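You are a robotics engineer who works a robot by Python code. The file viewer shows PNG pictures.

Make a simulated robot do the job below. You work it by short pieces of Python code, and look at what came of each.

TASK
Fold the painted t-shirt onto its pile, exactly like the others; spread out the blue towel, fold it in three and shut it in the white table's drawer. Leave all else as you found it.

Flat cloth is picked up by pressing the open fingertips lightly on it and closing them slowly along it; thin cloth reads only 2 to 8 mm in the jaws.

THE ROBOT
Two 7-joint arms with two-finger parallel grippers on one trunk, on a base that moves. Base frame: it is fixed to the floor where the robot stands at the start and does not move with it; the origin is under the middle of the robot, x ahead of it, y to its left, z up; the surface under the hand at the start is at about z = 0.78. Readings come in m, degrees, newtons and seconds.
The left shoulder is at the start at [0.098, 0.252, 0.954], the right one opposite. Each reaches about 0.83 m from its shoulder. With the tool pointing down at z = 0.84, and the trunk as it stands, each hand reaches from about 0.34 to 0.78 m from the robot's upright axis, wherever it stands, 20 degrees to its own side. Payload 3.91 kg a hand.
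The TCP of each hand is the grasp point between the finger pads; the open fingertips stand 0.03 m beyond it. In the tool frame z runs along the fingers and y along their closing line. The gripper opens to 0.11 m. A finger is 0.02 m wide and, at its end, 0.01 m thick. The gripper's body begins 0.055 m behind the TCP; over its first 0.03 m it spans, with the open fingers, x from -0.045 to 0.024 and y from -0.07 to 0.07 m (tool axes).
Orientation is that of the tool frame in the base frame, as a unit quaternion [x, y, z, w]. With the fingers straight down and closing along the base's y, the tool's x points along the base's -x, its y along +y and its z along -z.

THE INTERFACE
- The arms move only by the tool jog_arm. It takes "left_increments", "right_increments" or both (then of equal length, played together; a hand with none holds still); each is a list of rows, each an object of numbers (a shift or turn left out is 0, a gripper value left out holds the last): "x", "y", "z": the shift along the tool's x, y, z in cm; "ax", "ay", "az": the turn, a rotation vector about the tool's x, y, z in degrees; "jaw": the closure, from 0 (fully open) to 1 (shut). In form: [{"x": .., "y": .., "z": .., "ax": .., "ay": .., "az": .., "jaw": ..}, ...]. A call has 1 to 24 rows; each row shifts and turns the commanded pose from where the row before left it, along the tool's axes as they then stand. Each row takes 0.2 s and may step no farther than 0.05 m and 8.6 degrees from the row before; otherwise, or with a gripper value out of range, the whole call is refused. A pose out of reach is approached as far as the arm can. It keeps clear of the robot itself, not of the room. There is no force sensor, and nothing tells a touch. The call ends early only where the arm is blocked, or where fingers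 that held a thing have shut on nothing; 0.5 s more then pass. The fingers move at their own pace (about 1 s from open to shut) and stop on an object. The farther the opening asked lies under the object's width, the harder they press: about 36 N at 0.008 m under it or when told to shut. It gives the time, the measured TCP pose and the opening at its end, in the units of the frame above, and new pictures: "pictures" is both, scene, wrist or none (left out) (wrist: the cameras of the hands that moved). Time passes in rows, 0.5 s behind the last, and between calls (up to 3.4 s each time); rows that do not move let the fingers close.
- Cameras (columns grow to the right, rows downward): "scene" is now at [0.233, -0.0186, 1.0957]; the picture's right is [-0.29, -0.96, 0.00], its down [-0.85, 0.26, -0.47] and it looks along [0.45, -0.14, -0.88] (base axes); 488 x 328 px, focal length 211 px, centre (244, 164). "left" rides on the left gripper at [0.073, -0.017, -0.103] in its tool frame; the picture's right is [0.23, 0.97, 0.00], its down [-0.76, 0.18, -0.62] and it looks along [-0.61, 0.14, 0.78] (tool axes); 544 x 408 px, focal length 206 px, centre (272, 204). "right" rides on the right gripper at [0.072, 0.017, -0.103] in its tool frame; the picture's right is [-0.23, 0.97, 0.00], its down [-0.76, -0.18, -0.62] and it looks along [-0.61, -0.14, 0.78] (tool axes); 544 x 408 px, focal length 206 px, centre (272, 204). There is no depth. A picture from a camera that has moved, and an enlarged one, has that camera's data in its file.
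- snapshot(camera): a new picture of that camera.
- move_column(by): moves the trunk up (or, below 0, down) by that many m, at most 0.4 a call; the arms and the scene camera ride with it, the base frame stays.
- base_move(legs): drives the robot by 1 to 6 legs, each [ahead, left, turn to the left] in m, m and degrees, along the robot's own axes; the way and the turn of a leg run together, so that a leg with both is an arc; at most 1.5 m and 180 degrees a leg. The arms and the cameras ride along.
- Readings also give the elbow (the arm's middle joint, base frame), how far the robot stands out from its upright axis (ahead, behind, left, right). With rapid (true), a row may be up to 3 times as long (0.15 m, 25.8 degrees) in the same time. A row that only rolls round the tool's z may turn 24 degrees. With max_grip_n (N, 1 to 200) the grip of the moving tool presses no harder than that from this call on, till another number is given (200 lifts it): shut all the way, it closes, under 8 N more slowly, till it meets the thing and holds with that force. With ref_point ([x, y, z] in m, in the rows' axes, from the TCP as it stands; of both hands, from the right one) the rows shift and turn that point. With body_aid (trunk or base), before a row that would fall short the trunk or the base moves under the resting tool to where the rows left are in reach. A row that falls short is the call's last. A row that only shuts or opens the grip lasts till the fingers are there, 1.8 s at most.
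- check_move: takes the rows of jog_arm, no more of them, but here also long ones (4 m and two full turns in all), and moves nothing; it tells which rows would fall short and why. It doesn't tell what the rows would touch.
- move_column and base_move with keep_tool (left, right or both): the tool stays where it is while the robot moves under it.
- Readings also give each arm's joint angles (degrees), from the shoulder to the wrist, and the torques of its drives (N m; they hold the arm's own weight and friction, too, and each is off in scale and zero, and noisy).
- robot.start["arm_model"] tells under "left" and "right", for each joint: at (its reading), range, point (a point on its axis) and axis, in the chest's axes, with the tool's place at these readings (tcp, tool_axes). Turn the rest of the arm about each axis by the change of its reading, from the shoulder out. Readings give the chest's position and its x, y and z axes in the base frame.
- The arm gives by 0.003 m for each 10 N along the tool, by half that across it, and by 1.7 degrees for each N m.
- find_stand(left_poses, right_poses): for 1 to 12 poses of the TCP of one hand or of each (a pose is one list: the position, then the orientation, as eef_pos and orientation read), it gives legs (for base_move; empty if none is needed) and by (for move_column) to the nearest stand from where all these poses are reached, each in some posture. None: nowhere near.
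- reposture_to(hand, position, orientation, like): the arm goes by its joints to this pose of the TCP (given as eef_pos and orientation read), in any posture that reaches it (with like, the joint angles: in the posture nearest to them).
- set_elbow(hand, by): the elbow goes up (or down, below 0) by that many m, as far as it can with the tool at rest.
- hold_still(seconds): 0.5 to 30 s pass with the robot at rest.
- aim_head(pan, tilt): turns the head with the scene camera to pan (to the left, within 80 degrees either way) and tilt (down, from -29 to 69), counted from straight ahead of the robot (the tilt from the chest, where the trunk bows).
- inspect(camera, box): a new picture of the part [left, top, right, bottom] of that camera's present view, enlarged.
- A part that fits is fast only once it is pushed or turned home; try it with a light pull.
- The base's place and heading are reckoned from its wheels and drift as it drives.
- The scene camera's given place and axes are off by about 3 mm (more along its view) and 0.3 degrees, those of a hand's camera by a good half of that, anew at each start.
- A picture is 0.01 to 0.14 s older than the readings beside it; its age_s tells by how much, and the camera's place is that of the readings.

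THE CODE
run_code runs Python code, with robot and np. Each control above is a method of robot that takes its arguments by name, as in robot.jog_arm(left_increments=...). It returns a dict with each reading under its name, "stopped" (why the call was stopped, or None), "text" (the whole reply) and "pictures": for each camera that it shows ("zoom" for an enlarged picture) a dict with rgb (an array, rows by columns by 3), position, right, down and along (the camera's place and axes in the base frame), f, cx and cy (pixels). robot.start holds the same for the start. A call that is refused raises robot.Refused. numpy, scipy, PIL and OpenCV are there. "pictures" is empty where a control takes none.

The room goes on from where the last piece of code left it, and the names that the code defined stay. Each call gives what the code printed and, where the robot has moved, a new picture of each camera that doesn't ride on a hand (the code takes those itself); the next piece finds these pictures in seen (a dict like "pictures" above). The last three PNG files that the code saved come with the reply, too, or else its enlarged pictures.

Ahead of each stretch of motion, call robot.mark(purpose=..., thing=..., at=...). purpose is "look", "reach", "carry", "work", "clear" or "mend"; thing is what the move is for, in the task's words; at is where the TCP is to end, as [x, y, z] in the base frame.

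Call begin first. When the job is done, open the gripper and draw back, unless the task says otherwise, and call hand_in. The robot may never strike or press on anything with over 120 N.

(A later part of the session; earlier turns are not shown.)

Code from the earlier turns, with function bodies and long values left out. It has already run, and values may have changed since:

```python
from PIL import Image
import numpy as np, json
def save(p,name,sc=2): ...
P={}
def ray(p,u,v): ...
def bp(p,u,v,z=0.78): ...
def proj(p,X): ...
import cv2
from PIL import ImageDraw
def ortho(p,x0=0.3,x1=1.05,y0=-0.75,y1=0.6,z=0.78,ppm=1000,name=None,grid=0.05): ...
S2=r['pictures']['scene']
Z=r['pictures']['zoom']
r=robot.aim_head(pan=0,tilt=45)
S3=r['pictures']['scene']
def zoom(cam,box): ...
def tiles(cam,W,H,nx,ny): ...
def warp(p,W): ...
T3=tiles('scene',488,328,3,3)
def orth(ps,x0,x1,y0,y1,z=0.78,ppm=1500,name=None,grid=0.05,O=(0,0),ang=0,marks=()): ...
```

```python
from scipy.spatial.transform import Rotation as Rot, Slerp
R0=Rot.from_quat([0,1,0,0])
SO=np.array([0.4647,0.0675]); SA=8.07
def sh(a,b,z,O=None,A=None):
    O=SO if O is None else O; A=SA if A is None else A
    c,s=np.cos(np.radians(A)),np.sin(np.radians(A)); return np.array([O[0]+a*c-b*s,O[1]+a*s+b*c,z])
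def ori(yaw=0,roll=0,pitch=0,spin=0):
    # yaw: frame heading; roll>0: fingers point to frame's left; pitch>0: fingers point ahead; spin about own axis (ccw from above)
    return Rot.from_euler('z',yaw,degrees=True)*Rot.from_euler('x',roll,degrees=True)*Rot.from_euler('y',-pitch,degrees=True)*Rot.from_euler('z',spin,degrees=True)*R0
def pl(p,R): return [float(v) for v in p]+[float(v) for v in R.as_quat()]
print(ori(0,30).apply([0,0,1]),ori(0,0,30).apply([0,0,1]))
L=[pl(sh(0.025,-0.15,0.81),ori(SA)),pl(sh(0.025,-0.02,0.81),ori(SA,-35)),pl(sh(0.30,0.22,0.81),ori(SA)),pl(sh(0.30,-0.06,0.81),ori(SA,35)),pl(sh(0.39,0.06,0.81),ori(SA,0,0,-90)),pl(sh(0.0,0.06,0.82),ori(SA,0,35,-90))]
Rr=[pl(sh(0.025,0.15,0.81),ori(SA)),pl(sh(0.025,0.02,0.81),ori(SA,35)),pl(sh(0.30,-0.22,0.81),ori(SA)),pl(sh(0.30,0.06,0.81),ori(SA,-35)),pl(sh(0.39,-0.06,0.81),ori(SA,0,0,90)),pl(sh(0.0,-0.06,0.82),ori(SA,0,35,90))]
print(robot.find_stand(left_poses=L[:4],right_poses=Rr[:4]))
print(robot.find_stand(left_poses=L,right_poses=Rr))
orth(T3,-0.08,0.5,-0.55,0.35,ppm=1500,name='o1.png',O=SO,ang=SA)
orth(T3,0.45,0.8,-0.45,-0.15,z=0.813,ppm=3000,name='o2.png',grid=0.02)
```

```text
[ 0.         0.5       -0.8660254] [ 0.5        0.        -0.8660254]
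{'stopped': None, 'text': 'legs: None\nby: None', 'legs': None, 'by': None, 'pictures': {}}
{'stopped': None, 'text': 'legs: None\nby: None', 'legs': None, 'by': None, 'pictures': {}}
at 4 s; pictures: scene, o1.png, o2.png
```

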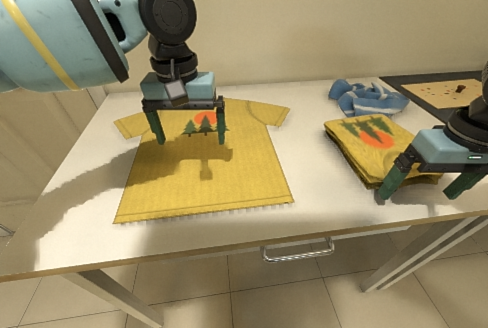

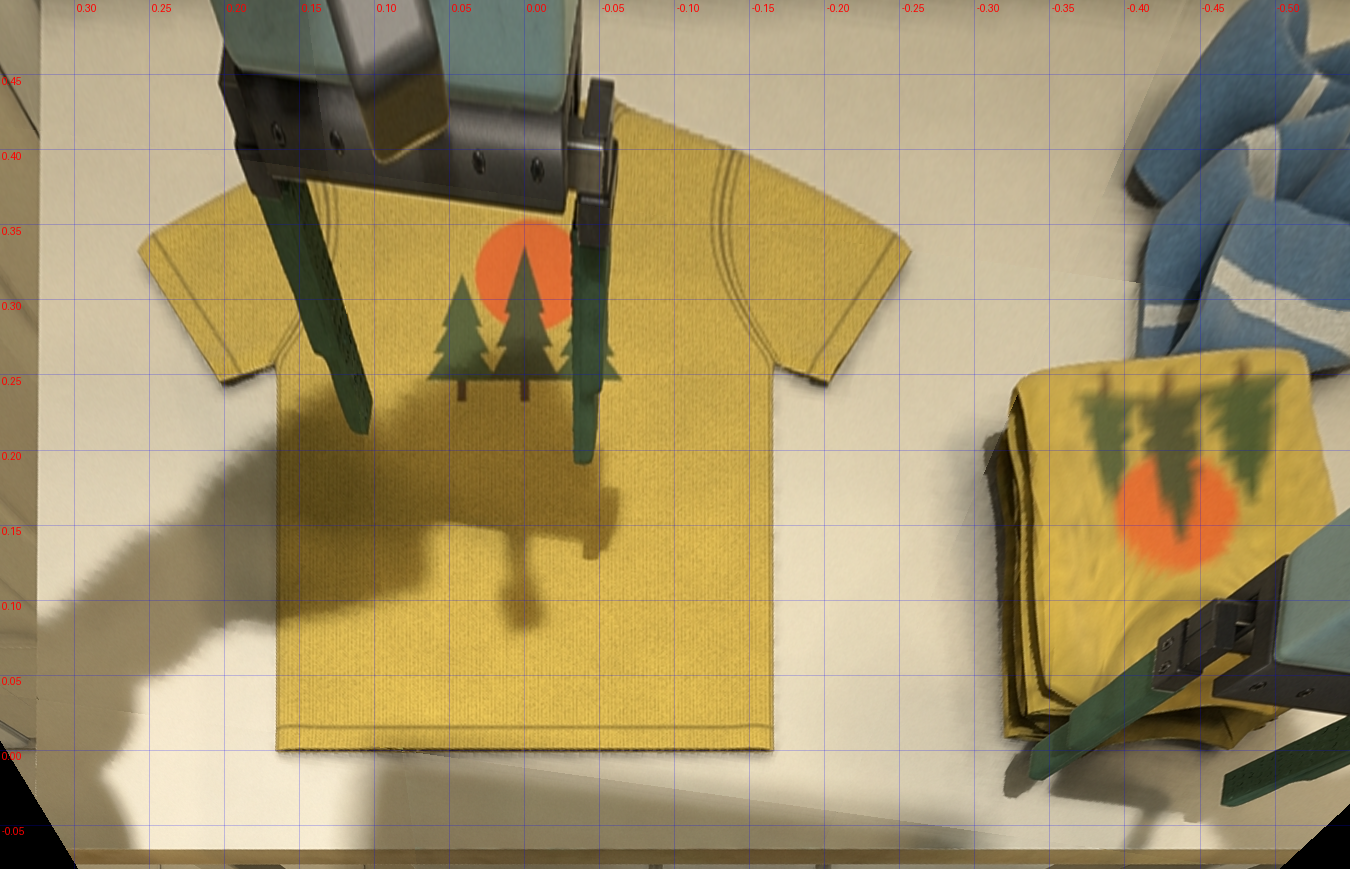

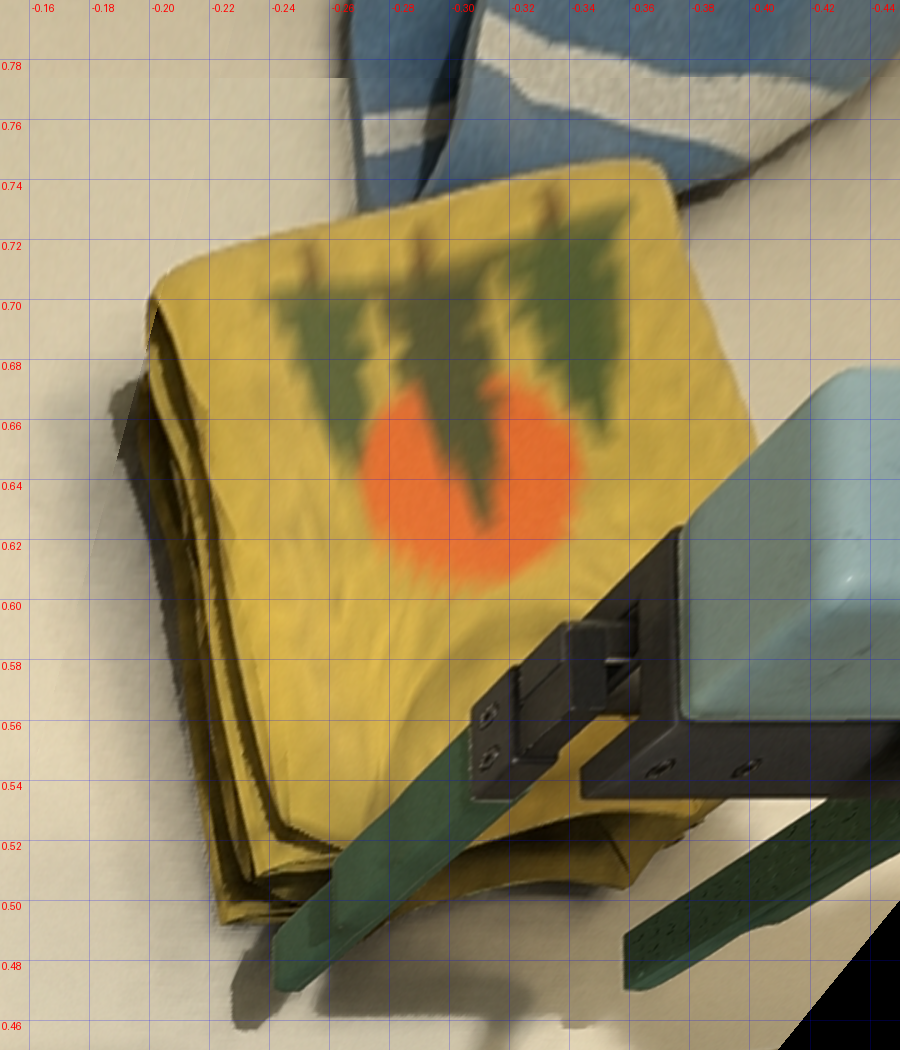

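```python
AM=robot.start['arm_model']
from scipy.optimize import least_squares
def fk(h,q,full=False):
    m=AM[h]; Rm=np.eye(3); t=np.zeros(3); pts=[]
    for i in range(7):
        ax=np.array(m['axis'][i]); ax/=np.linalg.norm(ax); pt=np.array(m['point'][i])
        pts.append(Rm@pt+t)
        Ri=Rot.from_rotvec(ax*np.radians(q[i]-m['at'][i])).as_matrix()
        t=t+Rm@(pt-Ri@pt); Rm=Rm@Ri
    p=Rm@np.array(m['tcp'])+t; Rt=Rm@np.array(m['tool_axes']).T
    return (p,Rt,pts) if full else (p,Rt)
def chest(r): return np.array(r['chest position']),np.array(r['chest axes']).T
def ik(h,p,R,C,q0,w=0.0005,margin=2):
    cp,cR=C; pc=cR.T@(np.array(p)-cp); Rc=cR.T@R.as_matrix()
    rg=np.array(AM[h]['range']); lo,hi=rg[:,0]+margin,rg[:,1]-margin
    q0=np.clip(q0,lo+.01,hi-.01)
    def f(q):
        a,b=fk(h,q); return np.r_[(a-pc),0.2*Rot.from_matrix(b@Rc.T).as_rotvec(),w*np.radians(q-q0)]
    s=least_squares(f,q0,bounds=(lo,hi),x_scale=30,max_nfev=60)
    e=f(s.x); pts=fk(h,s.x,True)[2]
    return s.x,np.linalg.norm(e[:3]),np.degrees(np.linalg.norm(e[3:6])/0.2),cp+cR@pts[3]
C0=chest(robot.start)
for h in ['left','right']:
    print(fk(h,AM[h]['at'])[0],C0[0]+C0[1]@fk(h,AM[h]['at'])[0])
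for i in range(6):
    print(i,robot.find_stand(left_poses=[L[i]])['text'].replace('\n',' '),'|',robot.find_stand(right_poses=[Rr[i]])['text'].replace('\n',' '))
```

```text
[0.4518 0.1011 0.2423] [0.58704837 0.101      0.87720763]
[ 0.3984 -0.3157  0.1457] [ 0.48531693 -0.3158      0.83437759]
0 legs: [[0.0, -0.075, 0.0]] by: 0.0 | legs: [[0.075, 0.075, 0.0]] by: 0.0
1 legs: [] by: 0.0 | legs: [] by: 0.0
2 legs: [[0.15, 0.0, 0.0]] by: 0.0 | legs: [[0.225, 0.0, 0.0]] by: 0.0
3 legs: [[0.225, -0.15, 0.0]] by: 0.0 | legs: [[0.15, 0.15, 0.0], [0.0, 0.0, 30.0]] by: 0.0
4 legs: [[0.225, -0.075, 0.0]] by: 0.0 | legs: [[0.225, 0.075, 0.0], [0.0, 0.0, 15.0]] by: 0.0
5 legs: [] by: 0.0 | legs: [] by: 0.0
at 4 s; pictures: scene
```

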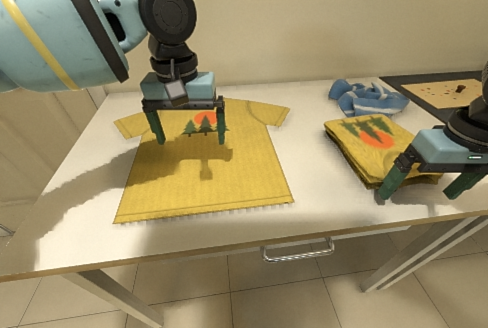

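```python
import time, itertools
TIP=0.03
def tcp_from_tip(tip,R): return np.asarray(tip)-R.apply([0,0,TIP])
def chest_at(bx,by,yaw,C=C0,b0=(-0.002,-0.0054,0)):
    Rz=Rot.from_euler('z',yaw-b0[2],degrees=True).as_matrix()
    return np.array([bx,by,0])+Rz@(C[0]-np.array([b0[0],b0[1],0])),Rz@C[1]
# fast geometric check via wrist centre
for h in ['left','right']:
    p,Rt,pts=fk(h,AM[h]['at'],True)
    print(h,np.linalg.norm(pts[3]-pts[1]),np.linalg.norm(pts[5]-pts[3]),Rt.T@(pts[5]-p))
    q=np.array(AM[h]['at']); 
    for e in (2,10,20,30,40): q[3]=e; pts=fk(h,q,True)[2]; print(e,np.linalg.norm(pts[5]-pts[1]).round(3),end='; ')
    print()
Q0={h:np.array(AM[h]['at']) for h in AM}
def evalpath(h,poses,C,q0=None,verbose=False):
    q=Q0[h] if q0 is None else q0; worst=0; out=[]
    for p,R in poses:
        q,e,ea,el=ik(h,p,R,C,q); out.append((q,e,ea,el))
        if verbose: print(h,np.round(p,3),q.round(0),round(e,4),round(ea,1),el.round(2))
    return out
t=time.time()
def flip_path(side,a,da,pitch,b_lift,b_end,rolls):
    # side=-1: pinch right line
    P_=[(a,side*0.09,0.78,0),(a+da,b_lift,1.11,rolls[0]),(a+da,(b_lift+b_end)/2,0.96,rolls[1]),(a+da,b_end,0.79,rolls[2])]
    o=[]
    for (aa,b,z,ro),pi in zip(P_,pitch):
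        R=ori(SA,ro,pi); o.append((tcp_from_tip(sh(aa,b,z),R),R))
    return o
bp_=sh(-0.35,-0.05,0)
C=chest_at(bp_[0],bp_[1],SA)
evalpath('right',flip_path(-1,0.395,-0.05,[30,50,45,35],-0.2,0.12,[0,0,0]),C,verbose=True)
evalpath('left',flip_path(-1,0.02,-0.05,[0,10,10,0],-0.2,0.12,[-50,-50,-40]),C,verbose=True)
print(time.time()-t)
```

```text
left 0.33418780648012875 0.30870409780241015 [-1.330000e-06 -2.588000e-05 -1.900051e-01]
2 0.641; 10 0.643; 20 0.641; 30 0.634; 40 0.622; 
right 0.334132862795625 0.3086332127299329 [-3.5330000e-05 -3.1400000e-05 -1.8999609e-01]
2 0.641; 10 0.643; 20 0.641; 30 0.634; 40 0.622; 
right [0.854 0.032 0.806] [132.  10. -93.  64.  69. -72.  59.] 0.0 0.0 [ 0.59 -0.24  0.97]
right [ 0.812 -0.085  1.129] [155.  27. -78.  80.  70. -88.  51.] 0.0 0.0 [ 0.55 -0.35  1.1 ]
right [0.791 0.073 0.981] [145.   9. -85.  78.  62. -85.  70.] 0.0 0.0 [ 0.58 -0.24  1.05]
right [0.772 0.232 0.815] [130. -21. -90.  42.  60. -74.  67.] 0.0053 1.4 [ 0.53 -0.07  0.96]
left [ 0.497 -0.019  0.81 ] [138.   6. -90. 113.  99. -88. 107.] 0.0 0.0 [0.51 0.29 1.01]
left [ 0.455 -0.113  1.129] [155.   7. -57. 109.  98. -71. 121.] 0.0 0.0 [0.47 0.3  1.12]
left [0.432 0.045 0.979] [128.  35. -49. 142.  97. -73. 116.] 0.0104 2.8 [0.45 0.45 0.97]
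left [0.415 0.201 0.813] [ 95.  77. -54. 142. 114. -65.  57.] 0.0213 5.6 [0.24 0.57 0.91]
0.37328529357910156
at 4 s; pictures: none, as the robot has not moved
```

```python
def margin(h,q):
    rg=np.array(AM[h]['range']); m=np.minimum(q-rg[:,0],rg[:,1]-q); m[3]=min(rg[3,1]-q[3],q[3]-25); return m.min()
def ik_free(h,tip,des,tol,C,q0,spin=0,yaw=None):
    # soft orientation (roll,pitch,spin) with weights; keeps joints off their limits
    yaw=SA if yaw is None else yaw
    cp,cR=C; rg=np.array(AM[h]['range']).copy(); rg[3,0]=25; lo,hi=rg[:,0]+1,rg[:,1]-1
    Rzi=Rot.from_euler('z',-yaw,degrees=True).as_matrix(); R0m=R0.as_matrix()
    def ang(Rt):
        e=Rot.from_matrix(Rzi@Rt@R0m.T).as_euler('XYZ',degrees=True); return np.array([e[0],-e[1],e[2]])
    def f(q):
        a,b=fk(h,q); Rt=cR@b; p=cp+cR@a+Rt[:,2]*TIP
        m=np.minimum(q-rg[:,0],rg[:,1]-q)
        return np.r_[(p-tip)*1000,(ang(Rt)-des)/tol,np.maximum(0,14-m)/5,(q-q0)/150]
    s=least_squares(f,np.clip(q0,lo+.1,hi-.1),bounds=(lo,hi),x_scale=30,max_nfev=40)
    a,b=fk(h,s.x); return s.x,s.cost,ang(cR@b)
res=[]
t=time.time()
for side,far,ba,bb,yw in itertools.product([1,-1],['left','right'],[-0.44,-0.40],[-0.08,0,0.08],[-20,0,20]):
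    if (far=='left' and yw>0) or (far=='right' and yw<0): continue
    near='left' if far=='right' else 'right'
    bl,be=(0.2,-0.17) if side>0 else (-0.22,0.14)
    b_=sh(ba,bb,0); C=chest_at(b_[0],b_[1],SA+yw); tot=0; info=[]
    for h,a in((far,0.395),(near,0.02)):
        q=Q0[h]
        for (aa,b,z,des,tol) in [(a,side*0.09,0.78,[0,0,0],[.5,12,1]),(a-0.03,bl,1.11,[0,0,0],[60,25,5]),(a-0.03,be,0.79,[-side*-30,0,0],[25,20,3])]:
            q,c,an=ik_free(h,sh(aa,b,z),np.array(des),np.array(tol),C,q); tot+=c; info.append(an.round(0)[:2].tolist())
    res.append((tot,side,far,ba,bb,yw,info))
res.sort(key=lambda x:x[0])
for r_ in res[:14]: print(round(r_[0],1),*r_[1:])
print(time.time()-t)
```

```text
3.8 -1 right -0.4 -0.08 20 [[0.0, 6.0], [39.0, 15.0], [7.0, 28.0], [-0.0, 3.0], [-50.0, 3.0], [-29.0, -1.0]]
4.2 1 left -0.4 0.08 -20 [[-0.0, 6.0], [-36.0, 14.0], [-15.0, 30.0], [0.0, 2.0], [43.0, 3.0], [29.0, -1.0]]
5.7 -1 left -0.4 0 -20 [[-0.0, 17.0], [-63.0, 17.0], [-29.0, -0.0], [0.0, 0.0], [28.0, 5.0], [29.0, 3.0]]
6.3 -1 right -0.44 -0.08 20 [[0.0, 16.0], [27.0, 27.0], [15.0, 34.0], [-0.0, 6.0], [-53.0, 6.0], [-29.0, -1.0]]
6.8 1 left -0.44 0.08 -20 [[-0.0, 16.0], [-32.0, 24.0], [-24.0, 36.0], [0.0, 4.0], [46.0, 4.0], [29.0, -1.0]]
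6.8 -1 left -0.4 0.08 -20 [[-0.0, 31.0], [-76.0, 22.0], [-30.0, 0.0], [0.0, 0.0], [33.0, 8.0], [11.0, 2.0]]
7.0 1 right -0.4 0 20 [[0.0, 17.0], [60.0, 17.0], [29.0, -0.0], [-0.0, -0.0], [-32.0, 3.0], [-40.0, 3.0]]
7.1 1 left -0.4 -0.08 0 [[-0.0, 20.0], [-2.0, 38.0], [-14.0, 33.0], [0.0, 0.0], [50.0, 1.0], [26.0, -7.0]]
7.4 -1 right -0.4 0.08 0 [[0.0, 24.0], [-17.0, 37.0], [4.0, 32.0], [-0.0, 1.0], [-58.0, 1.0], [-27.0, -4.0]]
7.5 1 right -0.4 -0.08 20 [[0.0, 30.0], [70.0, 24.0], [29.0, 0.0], [-0.0, -0.0], [-31.0, 6.0], [-20.0, 3.0]]
7.8 -1 left -0.4 -0.08 -20 [[-0.0, 8.0], [-52.0, 15.0], [-29.0, -0.0], [0.0, 0.0], [25.0, 3.0], [50.0, 3.0]]
8.0 -1 left -0.44 0 -20 [[-0.0, 28.0], [-72.0, 23.0], [-30.0, 1.0], [0.0, 0.0], [28.0, 7.0], [31.0, 5.0]]
8.2 -1 right -0.4 0 0 [[0.0, 24.0], [22.0, 37.0], [25.0, 34.0], [-0.0, -0.0], [-38.0, 1.0], [-27.0, -8.0]]
9.0 -1 left -0.4 -0.08 0 [[-0.0, 36.0], [-79.0, 30.0], [-29.0, 12.0], [0.0, -0.0], [32.0, 4.0], [17.0, 0.0]]
15.043004751205444
at 4 s; pictures: none, as the robot has not moved
```

```python
def tosh(p,O=None,A=None):
    O=SO if O is None else O; A=SA if A is None else A
    c,s=np.cos(np.radians(A)),np.sin(np.radians(A)); d=np.asarray(p)[:2]-O; return np.array([d[0]*c+d[1]*s,-d[0]*s+d[1]*c])
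print('left foot',bp(S3,162,326,0),tosh(bp(S3,162,326,0)))
print('right foot',bp(S3,365,292,0),tosh(bp(S3,365,292,0)))
Z=zoom('scene',[0,200,244,328]); save(Z,'z1.png',2.5)
Z=zoom('scene',[244,200,488,328]); save(Z,'z2.png',2.5)
```

```text
left foot [0.39996081 0.34755108 0.        ] [-0.02478373  0.28636609]
right foot [ 0.5278562  -0.56335356  0.        ] [-0.02603023 -0.63347245]
at 4 s; pictures: z1.png, z2.png
```

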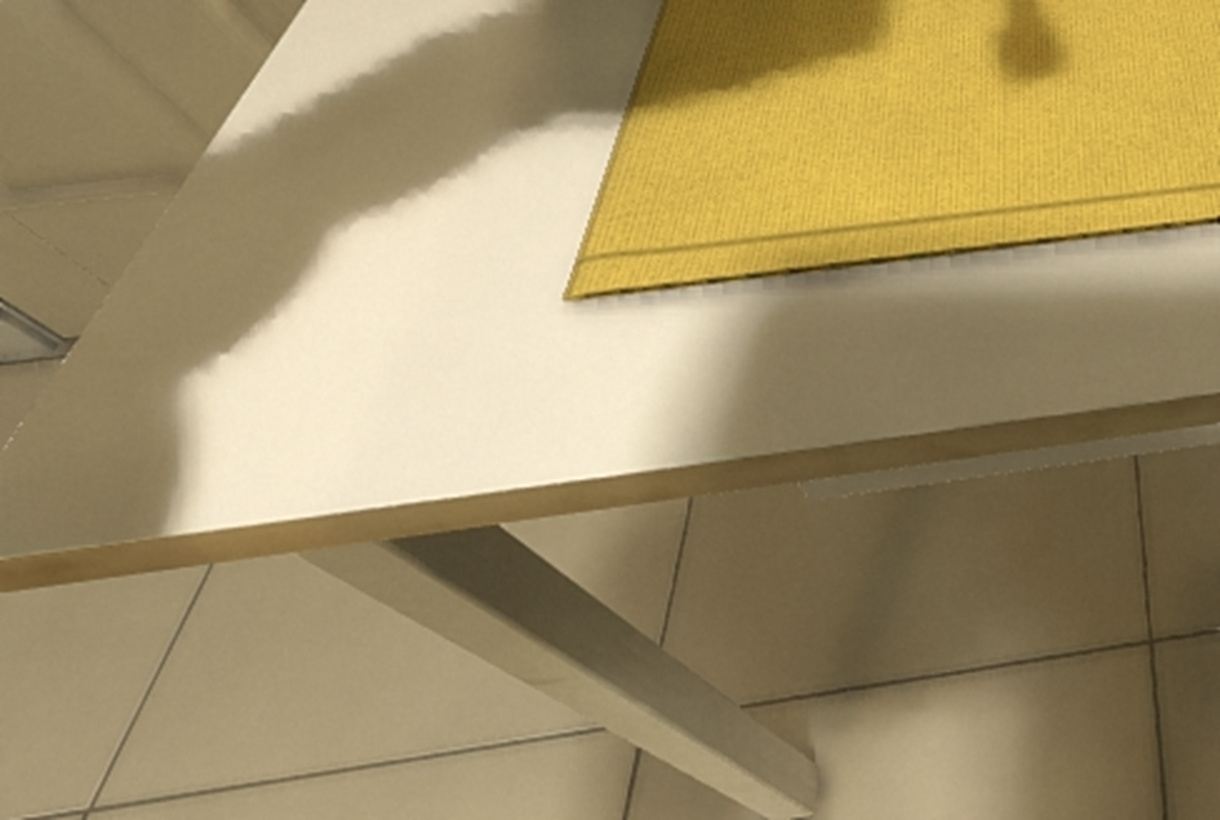

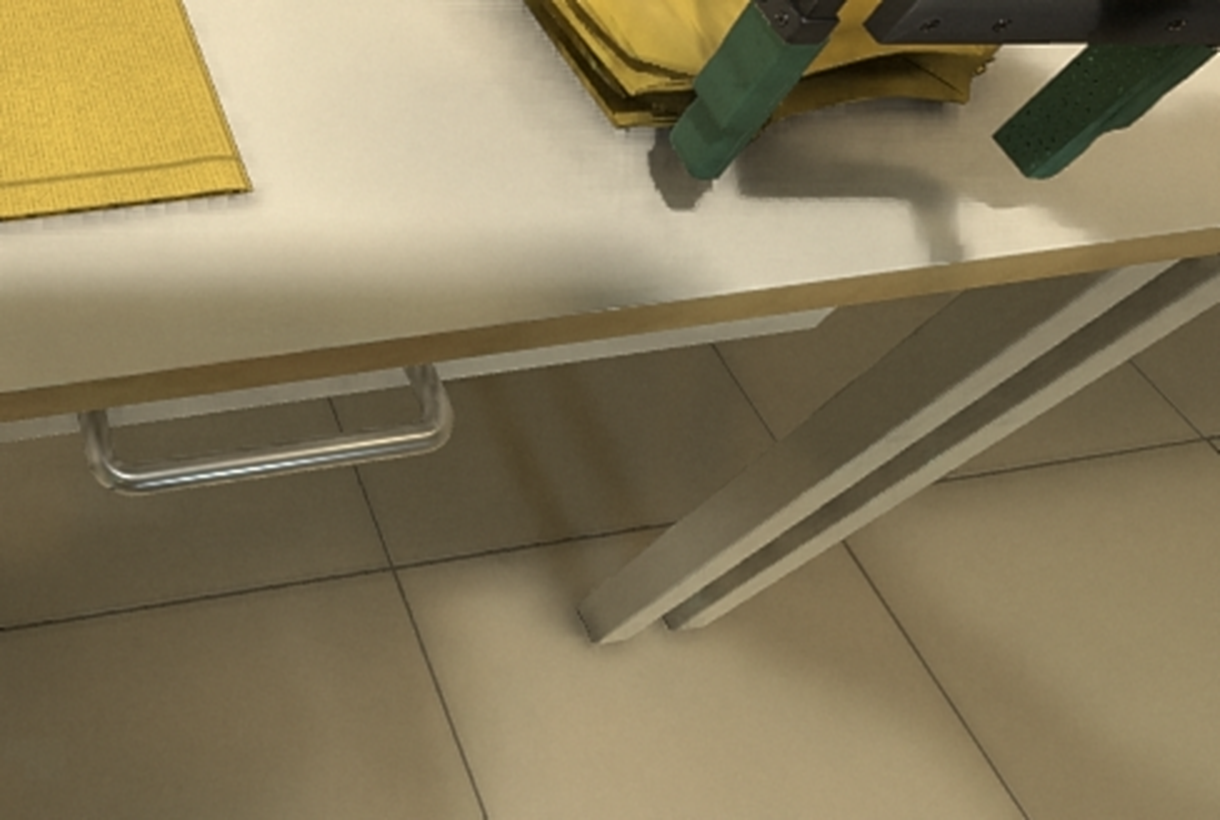

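```python
from scipy.interpolate import PchipInterpolator
LAST={}; CMD={}; JAW={'left':0.11,'right':0.11}
def upd(r,reset=()):
    for k,v in r.items():
        if k not in('pictures','text'): LAST[k]=v
    for h in reset: CMD[h]=(np.array(LAST[h+'_eef_pos']),Rot.from_quat(LAST[h+'_orientation']))
upd(robot.start,('left','right'))
def tipof(h,cmd=False):
    p,R=CMD[h] if cmd else (np.array(LAST[h+'_eef_pos']),Rot.from_quat(LAST[h+'_orientation']))
    return p+R.apply([0,0,TIP]),R
def angs(R):
    e=(Rot.from_euler('z',-SA,degrees=True)*R*R0.inv()).as_euler('XYZ',degrees=True); return np.array([e[0],-e[1],e[2]])
def W(a,b,z,roll=0,pitch=0,spin=0,op=None): return (sh(a,b,z),ori(SA,roll,pitch,spin),op)
def plan(wps,v=0.2,w=35,n=None,start=None,ease=True):
    # wps: hand -> list of (fingertip, R, opening); equal lengths. returns hand -> list of (tcp,R,opening)
    K=len(next(iter(wps.values()))); full={}
    for h,l in wps.items():
        t,R=tipof(h,True) if start is None else start[h][:2]; o=JAW[h]; f=[(t,R,o)]
        for (t,R,o2) in l:
            o=o if o2 is None else o2; f.append((np.array(t),R,o))
        full[h]=f
    dt=[max(1e-2,max(max(np.linalg.norm(f[i+1][0]-f[i][0])/v,np.degrees((f[i][1].inv()*f[i+1][1]).magnitude())/w,abs(f[i+1][2]-f[i][2])/0.1) for f in full.values())) for i in range(K)]
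    T=np.r_[0,np.cumsum(dt)]; N=n or max(1,int(np.ceil(T[-1]/0.2))+(1 if ease else 0))
    while True:
        s=np.arange(N+1)/N
        if ease and N>=4:
            sp=np.ones(N); sp[0]=sp[-1]=0.4; sp[1]=sp[-2]=0.8; s=np.r_[0,np.cumsum(sp)]/sp.sum()
        tt=np.clip(s*T[-1],0,T[-1]); out={}; ok=True
        for h,f in full.items():
            Pp=PchipInterpolator(T,np.array([x[0] for x in f]))(tt); Rs=Slerp(T,Rot.concatenate([x[1] for x in f]))(tt); Os=np.interp(tt,T,[x[2] for x in f])
            seq=[(Pp[i]-Rs[i].apply([0,0,TIP]),Rs[i],Os[i]) for i in range(N+1)]
            for i in range(N):
                if np.linalg.norm(seq[i+1][0]-seq[i][0])>0.049 or np.degrees((seq[i][1].inv()*seq[i+1][1]).magnitude())>8.4: ok=False
            out[h]=seq
        if ok: return out
        N+=1
def rows(seq):
    o=[]
    for (p,R,j0),(p2,R2,j) in zip(seq[:-1],seq[1:]):
        d=R.inv().apply(p2-p)*100; a=(R.inv()*R2).as_rotvec(degrees=True)
        o.append(dict(x=float(d[0]),y=float(d[1]),z=float(d[2]),ax=float(a[0]),ay=float(a[1]),az=float(a[2]),jaw=float(np.clip(1-j/0.11,0,1))))
    return o
def status():
    for h in('left','right'):
        t,R=tipof(h); tc,Rc=tipof(h,True)
        print(h,'tip ab',tosh(t).round(4),'z %.4f'%t[2],'ang',angs(R).round(1),'op',LAST[h+'_grip_width'],'err mm',((t-tc)*1000).round(1),'q',np.round(LAST[h+'_joint angles']).astype(int).tolist(),'tq',LAST[h+'_joint torques'][:4])
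def run(pl_,pics=None,quiet=False,**kw):
    N=len(next(iter(pl_.values())))-1; nch=int(np.ceil(N/24)); cuts=np.linspace(0,N,nch+1).round().astype(int)
    for i0,i1 in zip(cuts[:-1],cuts[1:]):
        a={h+'_increments':rows(s[i0:i1+1]) for h,s in pl_.items()}
        if pics and i1==N: a['pictures']=pics
        r=robot.jog_arm(**a,**kw); upd(r)
        for h,s in pl_.items(): CMD[h]=(s[i1][0],s[i1][1]); JAW[h]=s[i1][2]
        if r['stopped']:
            print('STOPPED',r['stopped']); print(r['text']); status(); upd(r,tuple(pl_)); raise RuntimeError('stopped')
    if not quiet: print('t',LAST['time'],'rows',N); status()
    return r
def go(left=None,right=None,v=0.2,w=35,n=None,pics=None,purpose=None,thing=None,ease=True,quiet=False,**kw):
    wps={h:l for h,l in(('left',left),('right',right)) if l}
    p=plan(wps,v,w,n,ease=ease)
    if purpose: robot.mark(purpose=purpose,thing=thing,at=[round(float(x),3) for x in next(iter(p.values()))[-1][0]])
    return run(p,pics,quiet,**kw)
def check(left=None,right=None,shift=(0,0,0),turn=0):
    # long rows through the waypoints; shift/turn: a planned base move (base frame)
    a={}; b=np.array(list(LAST['robot x, y, heading'][:2])+[0]); Rz=Rot.from_euler('z',-turn,degrees=True)
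    for h,l in(('left',left),('right',right)):
        if l:
            seq=[(CMD[h][0],CMD[h][1],JAW[h])]+[(b+Rz.apply(tcp_from_tip(t,R)-np.array(shift)-b),Rz*R,JAW[h]) for t,R,o in l]
            a[h+'_increments']=rows(seq)
    r=robot.check_move(**a); print(r['text']); return r
SHIFT=np.array([0.08,-0.043,0])
Lp=[W(0.395,0.09,0.84,0,18),W(0.395,0.09,0.78,0,18),W(0.37,0.16,0.95,0,25),W(0.35,0.2,1.11,-15,30),W(0.35,0.02,0.97,-10,30),W(0.35,-0.17,0.79,-5,28)]
Rp=[W(0.02,0.09,0.84),W(0.02,0.09,0.78),W(-0.005,0.16,0.95,30,0),W(-0.025,0.2,1.11,55,0),W(-0.025,0.02,0.97,45,0),W(-0.025,-0.17,0.79,30,0)]
check(Lp,Rp,SHIFT)
C=chest_at(0.078,-0.048,0)
for h,l in(('left',Lp),('right',Rp)): evalpath(h,[(tcp_from_tip(t,R),R) for t,R,o in l],C,verbose=True)
```

```text
right hand would fall short: row 1, 2, 3, 4, 5, 6 (row 1: the arm would meet the robot's body; short by 0.063 m and 1.0 degrees; another posture of the arm reaches the last pose; with body_aid the robot looks for a place from which the rows are in reach)
left [0.834 0.211 0.869] [139.  23. -94.  50.  87. -82.  35.] 0.0 0.0 [0.49 0.31 1.01]
left [0.834 0.211 0.809] [134.  25. -96.  53.  85. -76.  38.] 0.0 0.0 [0.49 0.32 0.98]
left [0.796 0.276 0.977] [148.  36. -90.  64.  85. -87.  35.] 0.0 0.0 [0.45 0.38 1.05]
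left [0.767 0.319 1.135] [160.  35. -81.  47.  93. -94.  26.] 0.0 0.0 [0.42 0.38 1.11]
left [0.793 0.139 0.996] [148.  28. -86.  70.  84. -82.  54.] 0.0 0.0 [0.47 0.34 1.06]
left [ 0.821 -0.051  0.816] [133.  -3. -95.  47.  75. -71.  62.] 0.0 0.0 [0.51 0.16 0.98]
right [0.472 0.159 0.87 ] [142. -21. -84.  73. 102. -94.  87.] 0.0 0.0 [ 0.47 -0.15  1.03]
right [0.472 0.159 0.81 ] [137. -21. -90.  76.  99. -89.  88.] 0.0 0.0 [ 0.48 -0.15  1.  ]
right [0.439 0.21  0.976] [142. -16. -70.  80. 100. -78.  93.] 0.0 0.0 [ 0.48 -0.17  1.04]
right [0.415 0.238 1.127] [147. -17. -56.  77.  99. -66.  95.] 0.0 0.0 [ 0.47 -0.18  1.07]
right [0.44  0.063 0.991] [131.  13. -61. 114. 100. -71.  98.] 0.0 0.0 [ 0.51 -0.34  0.99]
right [ 0.466 -0.119  0.816] [115.  45. -70. 133.  96. -75.  78.] 0.0 0.0 [ 0.43 -0.51  0.91]
at 4 s; pictures: scene
```

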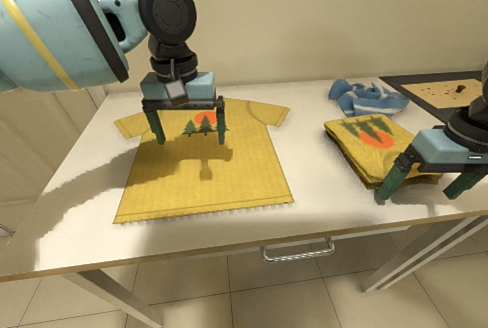

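```python
import io, contextlib
def qcheck(left,right,ba,bb,yw):
    b_=sh(ba,bb,0); cur=np.array(list(LAST['robot x, y, heading'][:2])+[0])
    with contextlib.redirect_stdout(io.StringIO()):
        r=check(left,right,b_-cur,SA+yw-LAST['robot x, y, heading'][2])
    return r['text']
res=[]; t=time.time()
for side,far,ba,bb,yw in itertools.product([1,-1],['left','right'],[-0.41],[-0.16,-0.08,0,0.08],[-25,-12,0,12,25]):
    if (far=='left' and yw>0) or (far=='right' and yw<0): continue
    near='left' if far=='right' else 'right'
    bl,be=(0.14,-0.22) if side>0 else (-0.21,0.15)
    b_=sh(ba,bb,0); C=chest_at(b_[0],b_[1],SA+yw); tot=0; info=[]; paths={}
    for h,a in((far,0.395),(near,0.02)):
        q=Q0[h]; l=[]
        for (aa,b,z,des,tol) in [(a,side*0.09,0.78,[0,0,0],[.5,12,1]),(a-0.03,bl,1.11,[-45 if h=='left' else 45,0,0] if h==near else [0,20,0],[40,25,5]),(a-0.03,be,0.79,[side*30,0,0],[25,20,3])]:
            q,c,an=ik_free(h,sh(aa,b,z),np.array(des),np.array(tol),C,q); tot+=c; info.append(an.round(0)[:2].astype(int).tolist()); l.append(W(aa,b,z,an[0],an[1]))
        paths[h]=l
    if tot<12:
        res.append((tot,side,far,ba,bb,yw,info,qcheck(paths['left'],paths['right'],ba,bb,yw)[:130]))
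res.sort(key=lambda x:x[0])
for r_ in res: print(round(r_[0],1),*r_[1:])
print(time.time()-t)
```

```text
4.4 -1 right -0.41 -0.08 25 [[0, 3], [19, 29], [5, 26], [0, 9], [-57, 4], [-29, 0]] left hand would fall short: row 1, 2, 3 (row 1: the arm would meet the robot's body; short by 0.034 m and 2.0 degrees; another pos
4.6 -1 right -0.41 -0.16 25 [[0, 11], [17, 27], [23, 32], [0, 0], [-47, 1], [-29, -1]] left hand would fall short: row 2, 3 (row 2: the arm would meet the robot's body; short by 0.087 m and 12.0 degrees; another postu
4.8 -1 right -0.41 0 12 [[0, 12], [5, 29], [13, 26], [0, 4], [-56, 2], [-29, -1]] left hand would fall short: row 1, 2, 3 (row 1: the arm would meet the robot's body; short by 0.043 m and 2.0 degrees; another pos
5.3 1 left -0.41 0.08 -25 [[0, 3], [-17, 27], [-22, 31], [0, 7], [46, 1], [29, -1]] right hand would fall short: row 1, 2, 3 (row 1: the arm would meet the robot's body; short by 0.028 m and 1.0 degrees; another po
5.8 1 left -0.41 0 -12 [[0, 12], [-10, 30], [-22, 36], [0, 3], [45, 0], [28, -1]] right hand would fall short: row 1, 2, 3 (row 1: the arm would meet the robot's body; short by 0.02 m and 0.0 degrees; another pos
5.9 -1 right -0.41 -0.08 12 [[0, 18], [10, 30], [23, 36], [0, 0], [-46, 1], [-28, -1]] left hand would fall short: row 2, 3 (row 2: the arm would meet the robot's body; short by 0.088 m and 12.0 degrees; another postu
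6.4 -1 left -0.41 0.08 -25 [[0, 25], [-50, 37], [-28, 0], [0, 0], [46, 2], [23, 1]] every row is in reach
6.5 -1 right -0.41 0.08 0 [[0, 23], [1, 41], [7, 34], [0, 1], [-56, 1], [-27, -3]] left hand would fall short: row 1, 2, 3 (row 1: the arm would meet the robot's body; short by 0.033 m and 0.0 degrees; another pos
6.5 -1 left -0.41 0 -25 [[0, 13], [-32, 35], [-28, -1], [0, 0], [44, 1], [41, 3]] every row is in reach
7.4 -1 left -0.41 -0.08 -12 [[0, 21], [-35, 40], [-28, 2], [0, 0], [43, 0], [42, -3]] right hand would fall short: row 2, 3 (row 2: the arm would meet the robot's body; short by 0.047 m and 6.0 degrees; another postu
7.6 -1 left -0.41 0 -12 [[0, 32], [-53, 41], [-29, 1], [0, 0], [44, 1], [19, 1]] every row is in reach
8.2 1 left -0.41 -0.08 0 [[0, 23], [-6, 40], [-30, 37], [0, 1], [44, 0], [27, -6]] right hand would fall short: row 1, 2, 3 (row 1: the arm would meet the robot's body; short by 0.012 m and 0.0 degrees; another po
8.2 1 right -0.41 -0.08 25 [[0, 25], [33, 36], [28, -1], [0, 0], [-44, 1], [-41, 5]] left hand would fall short: row 3 (row 3: the arm would meet the robot's body; short by 0.021 m and 0.0 degrees; the last pose is 
8.4 -1 right -0.41 0 0 [[0, 27], [3, 40], [29, 38], [0, 0], [-46, 0], [-27, -6]] left hand would fall short: row 2, 3 (row 2: the arm would meet the robot's body; short by 0.071 m and 10.0 degrees; another postu
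9.4 -1 left -0.41 -0.16 0 [[0, 29], [-37, 46], [-24, 18], [0, 0], [43, 0], [39, -2]] right hand would fall short: row 2, 3 (row 2: the arm would meet the robot's body; short by 0.08 m and 9.0 degrees; another postur
9.8 1 left -0.41 0.08 -12 [[0, 19], [-9, 33], [-52, 40], [0, 0], [45, 0], [28, -1]] right hand would fall short: row 2, 3 (row 2: the arm would meet the robot's body; short by 0.077 m and 10.0 degrees; another post
10.1 1 right -0.41 0 12 [[0, 31], [35, 40], [28, 3], [0, 0], [-44, 1], [-51, -7]] left hand would fall short: row 2, 3 (row 2: the arm would meet the robot's body; short by 0.034 m and 5.0 degrees; another postur
10.4 -1 left -0.41 -0.08 -25 [[0, 4], [-21, 31], [-28, -2], [0, 5], [44, 1], [61, 7]] right hand would fall short: row 2, 3 (row 2: the arm would meet the robot's body; short by 0.021 m and 3.0 degrees; no clear post
10.5 1 right -0.41 0 25 [[0, 13], [19, 33], [28, -2], [0, 0], [-44, 1], [-61, 7]] left hand would fall short: row 2, 3 (row 2: the arm would meet the robot's body; short by 0.007 m and 1.0 degrees; no clear postu
10.6 -1 left -0.41 -0.16 -12 [[0, 14], [-25, 36], [-26, 7], [0, 1], [43, 0], [60, 2]] right hand would fall short: row 2, 3 (row 2: the arm would meet the robot's body; short by 0.067 m and 8.0 degrees; no clear post
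10.7 -1 left -0.41 -0.08 0 [[0, 39], [-56, 47], [-27, 15], [0, 0], [48, 2], [28, -3]] right hand would fall short: row 3 (row 3: the arm would meet the robot's body; short by 0.414 m and 17.0 degrees; another posture
11.3 1 right -0.41 0.08 12 [[0, 20], [22, 38], [26, 7], [0, 0], [-44, 0], [-60, 3]] left hand would fall short: row 2, 3 (row 2: the arm would meet the robot's body; short by 0.055 m and 7.0 degrees; no clear postu
11.3 1 right -0.41 -0.16 25 [[0, 44], [51, 38], [29, 0], [0, 0], [-45, 2], [-21, 3]] every row is in reach
11.6 -1 right -0.41 -0.16 12 [[0, 28], [9, 33], [53, 40], [0, 0], [-45, 1], [-28, -1]] left hand would fall short: row 2, 3 (row 2: the arm would meet the robot's body; short by 0.072 m and 10.0 degrees; another postu
23.291296005249023
at 4 s; pictures: scene
```

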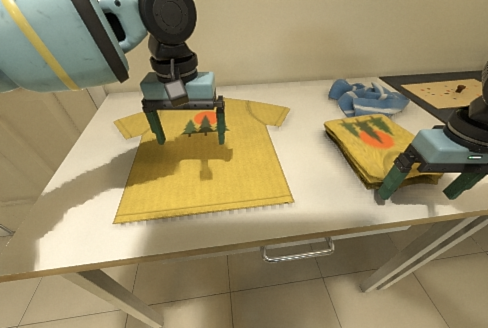

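```python
for ba,bb,yw in [(-0.41,-0.04,0),(-0.41,-0.02,0),(-0.42,-0.04,0),(-0.41,0.0,0),(-0.41,-0.04,-4)]:
  for npitch in (0,-10):
    Lp=[W(0.395,0.09,0.84,0,27),W(0.395,0.09,0.78,0,27),W(0.37,0.14,0.95,-5,35),W(0.35,0.17,1.11,-15,42),W(0.35,-0.01,0.97,-15,40),W(0.35,-0.19,0.79,-20,38)]
    Rp=[W(0.02,0.09,0.84,0,npitch),W(0.02,0.09,0.78,0,npitch),W(-0.005,0.12,0.95,35,npitch),W(-0.025,0.15,1.11,65,npitch),W(-0.025,-0.03,0.97,45,0),W(-0.025,-0.21,0.79,25,0)]
    print(ba,bb,yw,npitch,qcheck(Lp,Rp,ba,bb,yw)[:330])
```

```text
-0.41 -0.04 0 0 left hand would fall short: row 6 (row 6: the arm would meet the robot's body; short by 0.029 m and 1.0 degrees; no clear posture reaches the last pose from here; it does with the base 0.1 m ahead and 0.0 to the left; it does with the tool turned by [-17.0, -24.0, -5.0] degrees about the base axes; with body_aid the robot looks 
-0.41 -0.04 0 -10 left hand would fall short: row 6 (row 6: the arm would meet the robot's body; short by 0.029 m and 1.0 degrees; no clear posture reaches the last pose from here; it does with the base 0.1 m ahead and 0.0 to the left; it does with the tool turned by [-17.0, -24.0, -5.0] degrees about the base axes; with body_aid the robot looks 
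-0.41 -0.02 0 0 left hand would fall short: row 6 (row 6: the arm would meet the robot's body; short by 0.063 m and 1.0 degrees; no clear posture reaches the last pose from here; it does with the base 0.1 m ahead and 0.0 to the left; it does with the tool turned by [-17.0, -24.0, -5.0] degrees about the base axes; with body_aid the robot looks 
-0.41 -0.02 0 -10 left hand would fall short: row 6 (row 6: the arm would meet the robot's body; short by 0.063 m and 1.0 degrees; no clear posture reaches the last pose from here; it does with the base 0.1 m ahead and 0.0 to the left; it does with the tool turned by [-17.0, -24.0, -5.0] degrees about the base axes; with body_aid the robot looks 
-0.42 -0.04 0 0 left hand would fall short: row 6 (row 6: the arm would meet the robot's body; short by 0.045 m and 1.0 degrees; no clear posture reaches the last pose from here; it does with the base 0.1 m ahead and 0.0 to the left; it does with the tool turned by [-17.0, -24.0, -5.0] degrees about the base axes; with body_aid the robot looks 
-0.42 -0.04 0 -10 left hand would fall short: row 6 (row 6: the arm would meet the robot's body; short by 0.045 m and 1.0 degrees; no clear posture reaches the last pose from here; it does with the base 0.1 m ahead and 0.0 to the left; it does with the tool turned by [-17.0, -24.0, -5.0] degrees about the base axes; with body_aid the robot looks 
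-0.41 0.0 0 0 left hand would fall short: row 6 (row 6: the arm would meet the robot's body; short by 0.105 m and 2.0 degrees; no clear posture reaches the last pose from here; it does with the base 0.1 m ahead and 0.0 to the left; with body_aid the robot looks for a place from which the rows are in reach)
right hand would fall short: row 4, 
-0.41 0.0 0 -10 left hand would fall short: row 6 (row 6: the arm would meet the robot's body; short by 0.105 m and 2.0 degrees; no clear posture reaches the last pose from here; it does with the base 0.1 m ahead and 0.0 to the left; with body_aid the robot looks for a place from which the rows are in reach)
right hand would fall short: row 4, 
-0.41 -0.04 -4 0 right hand would fall short: row 1, 4, 5 (row 1: the arm would meet the robot's body; short by 0.013 m and 0.0 degrees; another posture of the arm reaches the last pose; with body_aid the robot looks for a place from which the rows are in reach)
-0.41 -0.04 -4 -10 right hand would fall short: row 1, 2, 4, 5 (row 1: the arm would meet the robot's body; short by 0.018 m and 0.0 degrees; another posture of the arm reaches the last pose; with body_aid the robot looks for a place from which the rows are in reach)
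at 4 s; pictures: scene
```

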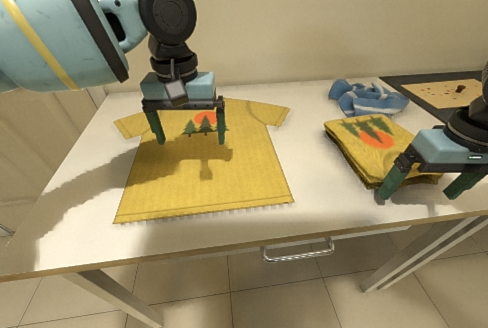

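```python
def base_target(ba,bb,yw):
    b_=sh(ba,bb,0); x,y,hd=LAST['robot x, y, heading']; turn=SA+yw-hd
    d=Rot.from_euler('z',-(hd+turn/2),degrees=True).apply([b_[0]-x,b_[1]-y,0])
    k=1 if abs(turn)<1e-3 else np.radians(turn/2)/np.sin(np.radians(turn/2))
    return [float(d[0]*k),float(d[1]*k),float(turn)],b_
def premove(w_,ba,bb,yw):
    # pose now that the planned base move carries to w_
    b_=sh(ba,bb,0); x,y,hd=LAST['robot x, y, heading']; Rz=Rot.from_euler('z',-(SA+yw-hd),degrees=True)
    return (np.array([x,y,0])+Rz.apply(w_[0]-b_),Rz*w_[1],w_[2])
def drive(ba,bb,yw,**kw):
    leg,_=base_target(ba,bb,yw); r=robot.base_move(legs=[leg],**kw); upd(r,('left','right'))
    print('leg',np.round(leg,3),r['stopped'],LAST['robot x, y, heading'],tosh(LAST['robot x, y, heading']).round(3),LAST['stands out']); status(); return r
ST=(-0.41,-0.04,0)
Lp=[W(0.395,0.09,0.84,0,24),W(0.395,0.09,0.78,0,24),W(0.38,0.15,0.95,-5,33),W(0.375,0.19,1.11,-15,42),W(0.375,0.02,0.97,-12,40),W(0.375,-0.15,0.79,-10,40)]
Rp=[W(0.02,0.09,0.84),W(0.02,0.09,0.78),W(0.005,0.125,0.95,35,0),W(0.0,0.15,1.11,65,0),W(0.0,-0.02,0.97,45,0),W(0.0,-0.19,0.79,25,0)]
print(qcheck(Lp,Rp,*ST))
l1=premove(W(0.39,0.09,0.85,0,24,0,0.04),*ST); r1=premove(W(0.02,0.07,0.85,0,0,0,0.04),*ST)
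tl,Rl=tipof('left'); tr,Rr_=tipof('right')
lw=[(tl+[0.05,0,0.01],Slerp([0,1],Rot.concatenate([Rl,l1[1]]))(0.25),None),l1]
rw=[(tr+[-0.012,0.05,0.05],Rr_,None),r1]
check(lw,rw)
```

```text
left hand would fall short: row 6 (row 6: the arm would meet the robot's body; short by 0.043 m and 0.0 degrees; no clear posture reaches the last pose from here; it does with the base 0.1 m ahead and 0.0 to the left; it does with the tool turned by [-16.0, -23.0, -10.0] degrees about the base axes; with body_aid the robot looks for a place from which the rows are in reach)
right hand would fall short: row 4, 5 (row 4: the arm would meet the robot's body; short by 0.031 m and 6.0 degrees; another posture of the arm reaches the last pose; with body_aid the robot looks for a place from which the rows are in reach)
every row is in reach
at 4 s; pictures: scene
```

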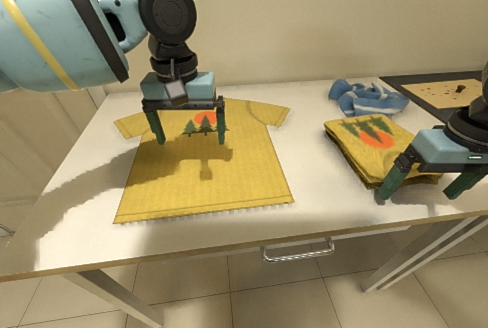

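```python
for ST_ in [(-0.41,-0.04,0),(-0.40,-0.04,0)]:
  for (ae,be,ro,pi) in [(0.37,-0.15,-22,42),(0.37,-0.15,-30,45),(0.36,-0.14,-20,40)]:
    Lp=[W(0.395,0.09,0.84,0,24),W(0.395,0.09,0.78,0,24),W(0.38,0.15,0.95,-5,33),W(ae,0.19,1.11,-15,42),W(ae,0.02,0.97,-15,42),W(ae,be,0.79,ro,pi)]
    print(ST_,ae,be,ro,pi,qcheck(Lp,None,*ST_)[:130])
  for (a,b,ro,pi) in [(0,0.12,65,0),(0,0.13,75,0),(0,0.15,80,0),(0,0.13,65,-15),(0,0.13,65,15)]:
    Rp=[W(0.02,0.09,0.84),W(0.02,0.09,0.78),W(0.005,0.11,0.95,40,0),W(a,b,1.11,ro,pi),W(0.0,-0.03,0.97,45,0),W(0.0,-0.21,0.79,25,0)]
    print(ST_,a,b,ro,pi,qcheck(None,Rp,*ST_)[:130])
```

```text
(-0.41, -0.04, 0) 0.37 -0.15 -22 42 every row is in reach
(-0.41, -0.04, 0) 0.37 -0.15 -30 45 every row is in reach
(-0.41, -0.04, 0) 0.36 -0.14 -20 40 every row is in reach
(-0.41, -0.04, 0) 0 0.12 65 0 right hand would fall short: row 4 (row 4: the arm would meet the robot's body; short by 0.03 m and 5.0 degrees; another posture o
(-0.41, -0.04, 0) 0 0.13 75 0 every row is in reach
(-0.41, -0.04, 0) 0 0.15 80 0 every row is in reach
(-0.41, -0.04, 0) 0 0.13 65 -15 every row is in reach
(-0.41, -0.04, 0) 0 0.13 65 15 right hand would fall short: row 4, 5 (row 4: the arm would meet the robot's body; short by 0.049 m and 9.0 degrees; another postu
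(-0.4, -0.04, 0) 0.37 -0.15 -22 42 every row is in reach
(-0.4, -0.04, 0) 0.37 -0.15 -30 45 every row is in reach
(-0.4, -0.04, 0) 0.36 -0.14 -20 40 every row is in reach
(-0.4, -0.04, 0) 0 0.12 65 0 right hand would fall short: row 4, 5 (row 4: the arm would meet the robot's body; short by 0.042 m and 7.0 degrees; another postu
(-0.4, -0.04, 0) 0 0.13 75 0 right hand would fall short: row 4 (row 4: the arm would meet the robot's body; short by 0.018 m and 4.0 degrees; another posture 
(-0.4, -0.04, 0) 0 0.15 80 0 every row is in reach
(-0.4, -0.04, 0) 0 0.13 65 -15 every row is in reach
(-0.4, -0.04, 0) 0 0.13 65 15 right hand would fall short: row 4, 5 (row 4: the arm would meet the robot's body; short by 0.059 m and 11.0 degrees; another post
at 4 s; pictures: scene
```

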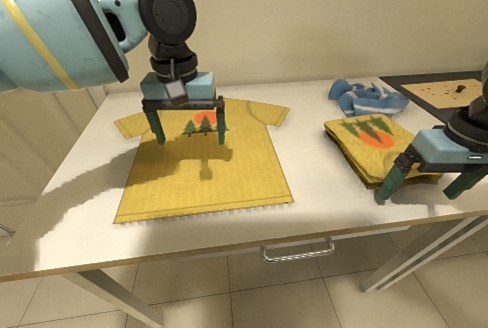

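```python
go(lw,rw,v=0.22,purpose='reach',thing='painted t-shirt (left fold line, shoulder and hem)')
robot.mark(purpose='reach',thing='painted t-shirt (left fold line, shoulder and hem)',at=[round(float(x),3) for x in tcp_from_tip(*W(0.39,0.09,0.85,0,24)[:2])])
r=drive(*ST)
def look(name='o1.png',box=(-0.1,0.55,-0.6,0.35),ppm=1400,z=0.78,marks=(),grid=0.05):
    global TT
    TT=tiles('scene',488,328,3,3); return orth(TT,*box,ppm=ppm,z=z,name=name,O=SO,ang=SA,marks=marks,grid=grid)
def wr(h,name=None,sc=2):
    p=robot.snapshot(camera=h)['pictures'][h]
    if name: save(p,name,sc)
    return p
look()
pL=wr('left','wl.png'); pR=wr('right','wr.png')
```

```text
t 7.3 rows 12
left tip ab [0.3383 0.0097] z 0.8504 ang [-3.5 24.  -8.9] op 0.0399 err mm [0.3 0.  0.4] q [137, 4, -89, 33, 82, -77, 30] tq [25.47, -0.9, 3.33, 1.44]
right tip ab [-0.0314  0.0419] z 0.8502 ang [ 0.3 -0.2 -7.7] op 0.0399 err mm [-0.3  0.   0.2] q [143, -3, -85, 89, 104, -94, 93] tq [15.96, 1.66, 5.91, -1.82]
leg [ 0.065 -0.029  8.07 ] None [0.0625, -0.0232, 8.1] [-0.411 -0.033] [0.81, 0.32, 0.32, 0.31]
left tip ab [0.3894 0.0923] z 0.8499 ang [ 0.2 24.2  0.1] op 0.0399 err mm [0. 0. 0.] q [137, 4, -89, 33, 82, -77, 30] tq [25.56, -0.94, 3.7, 0.74]
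right tip ab [0.0185 0.0712] z 0.8500 ang [ 0.2 -0.2  0.4] op 0.0399 err mm [0. 0. 0.] q [143, -3, -85, 89, 104, -94, 93] tq [15.23, 1.27, 5.47, -1.75]
at 9 s; pictures: scene, o1.png, wl.png, wr.png
```

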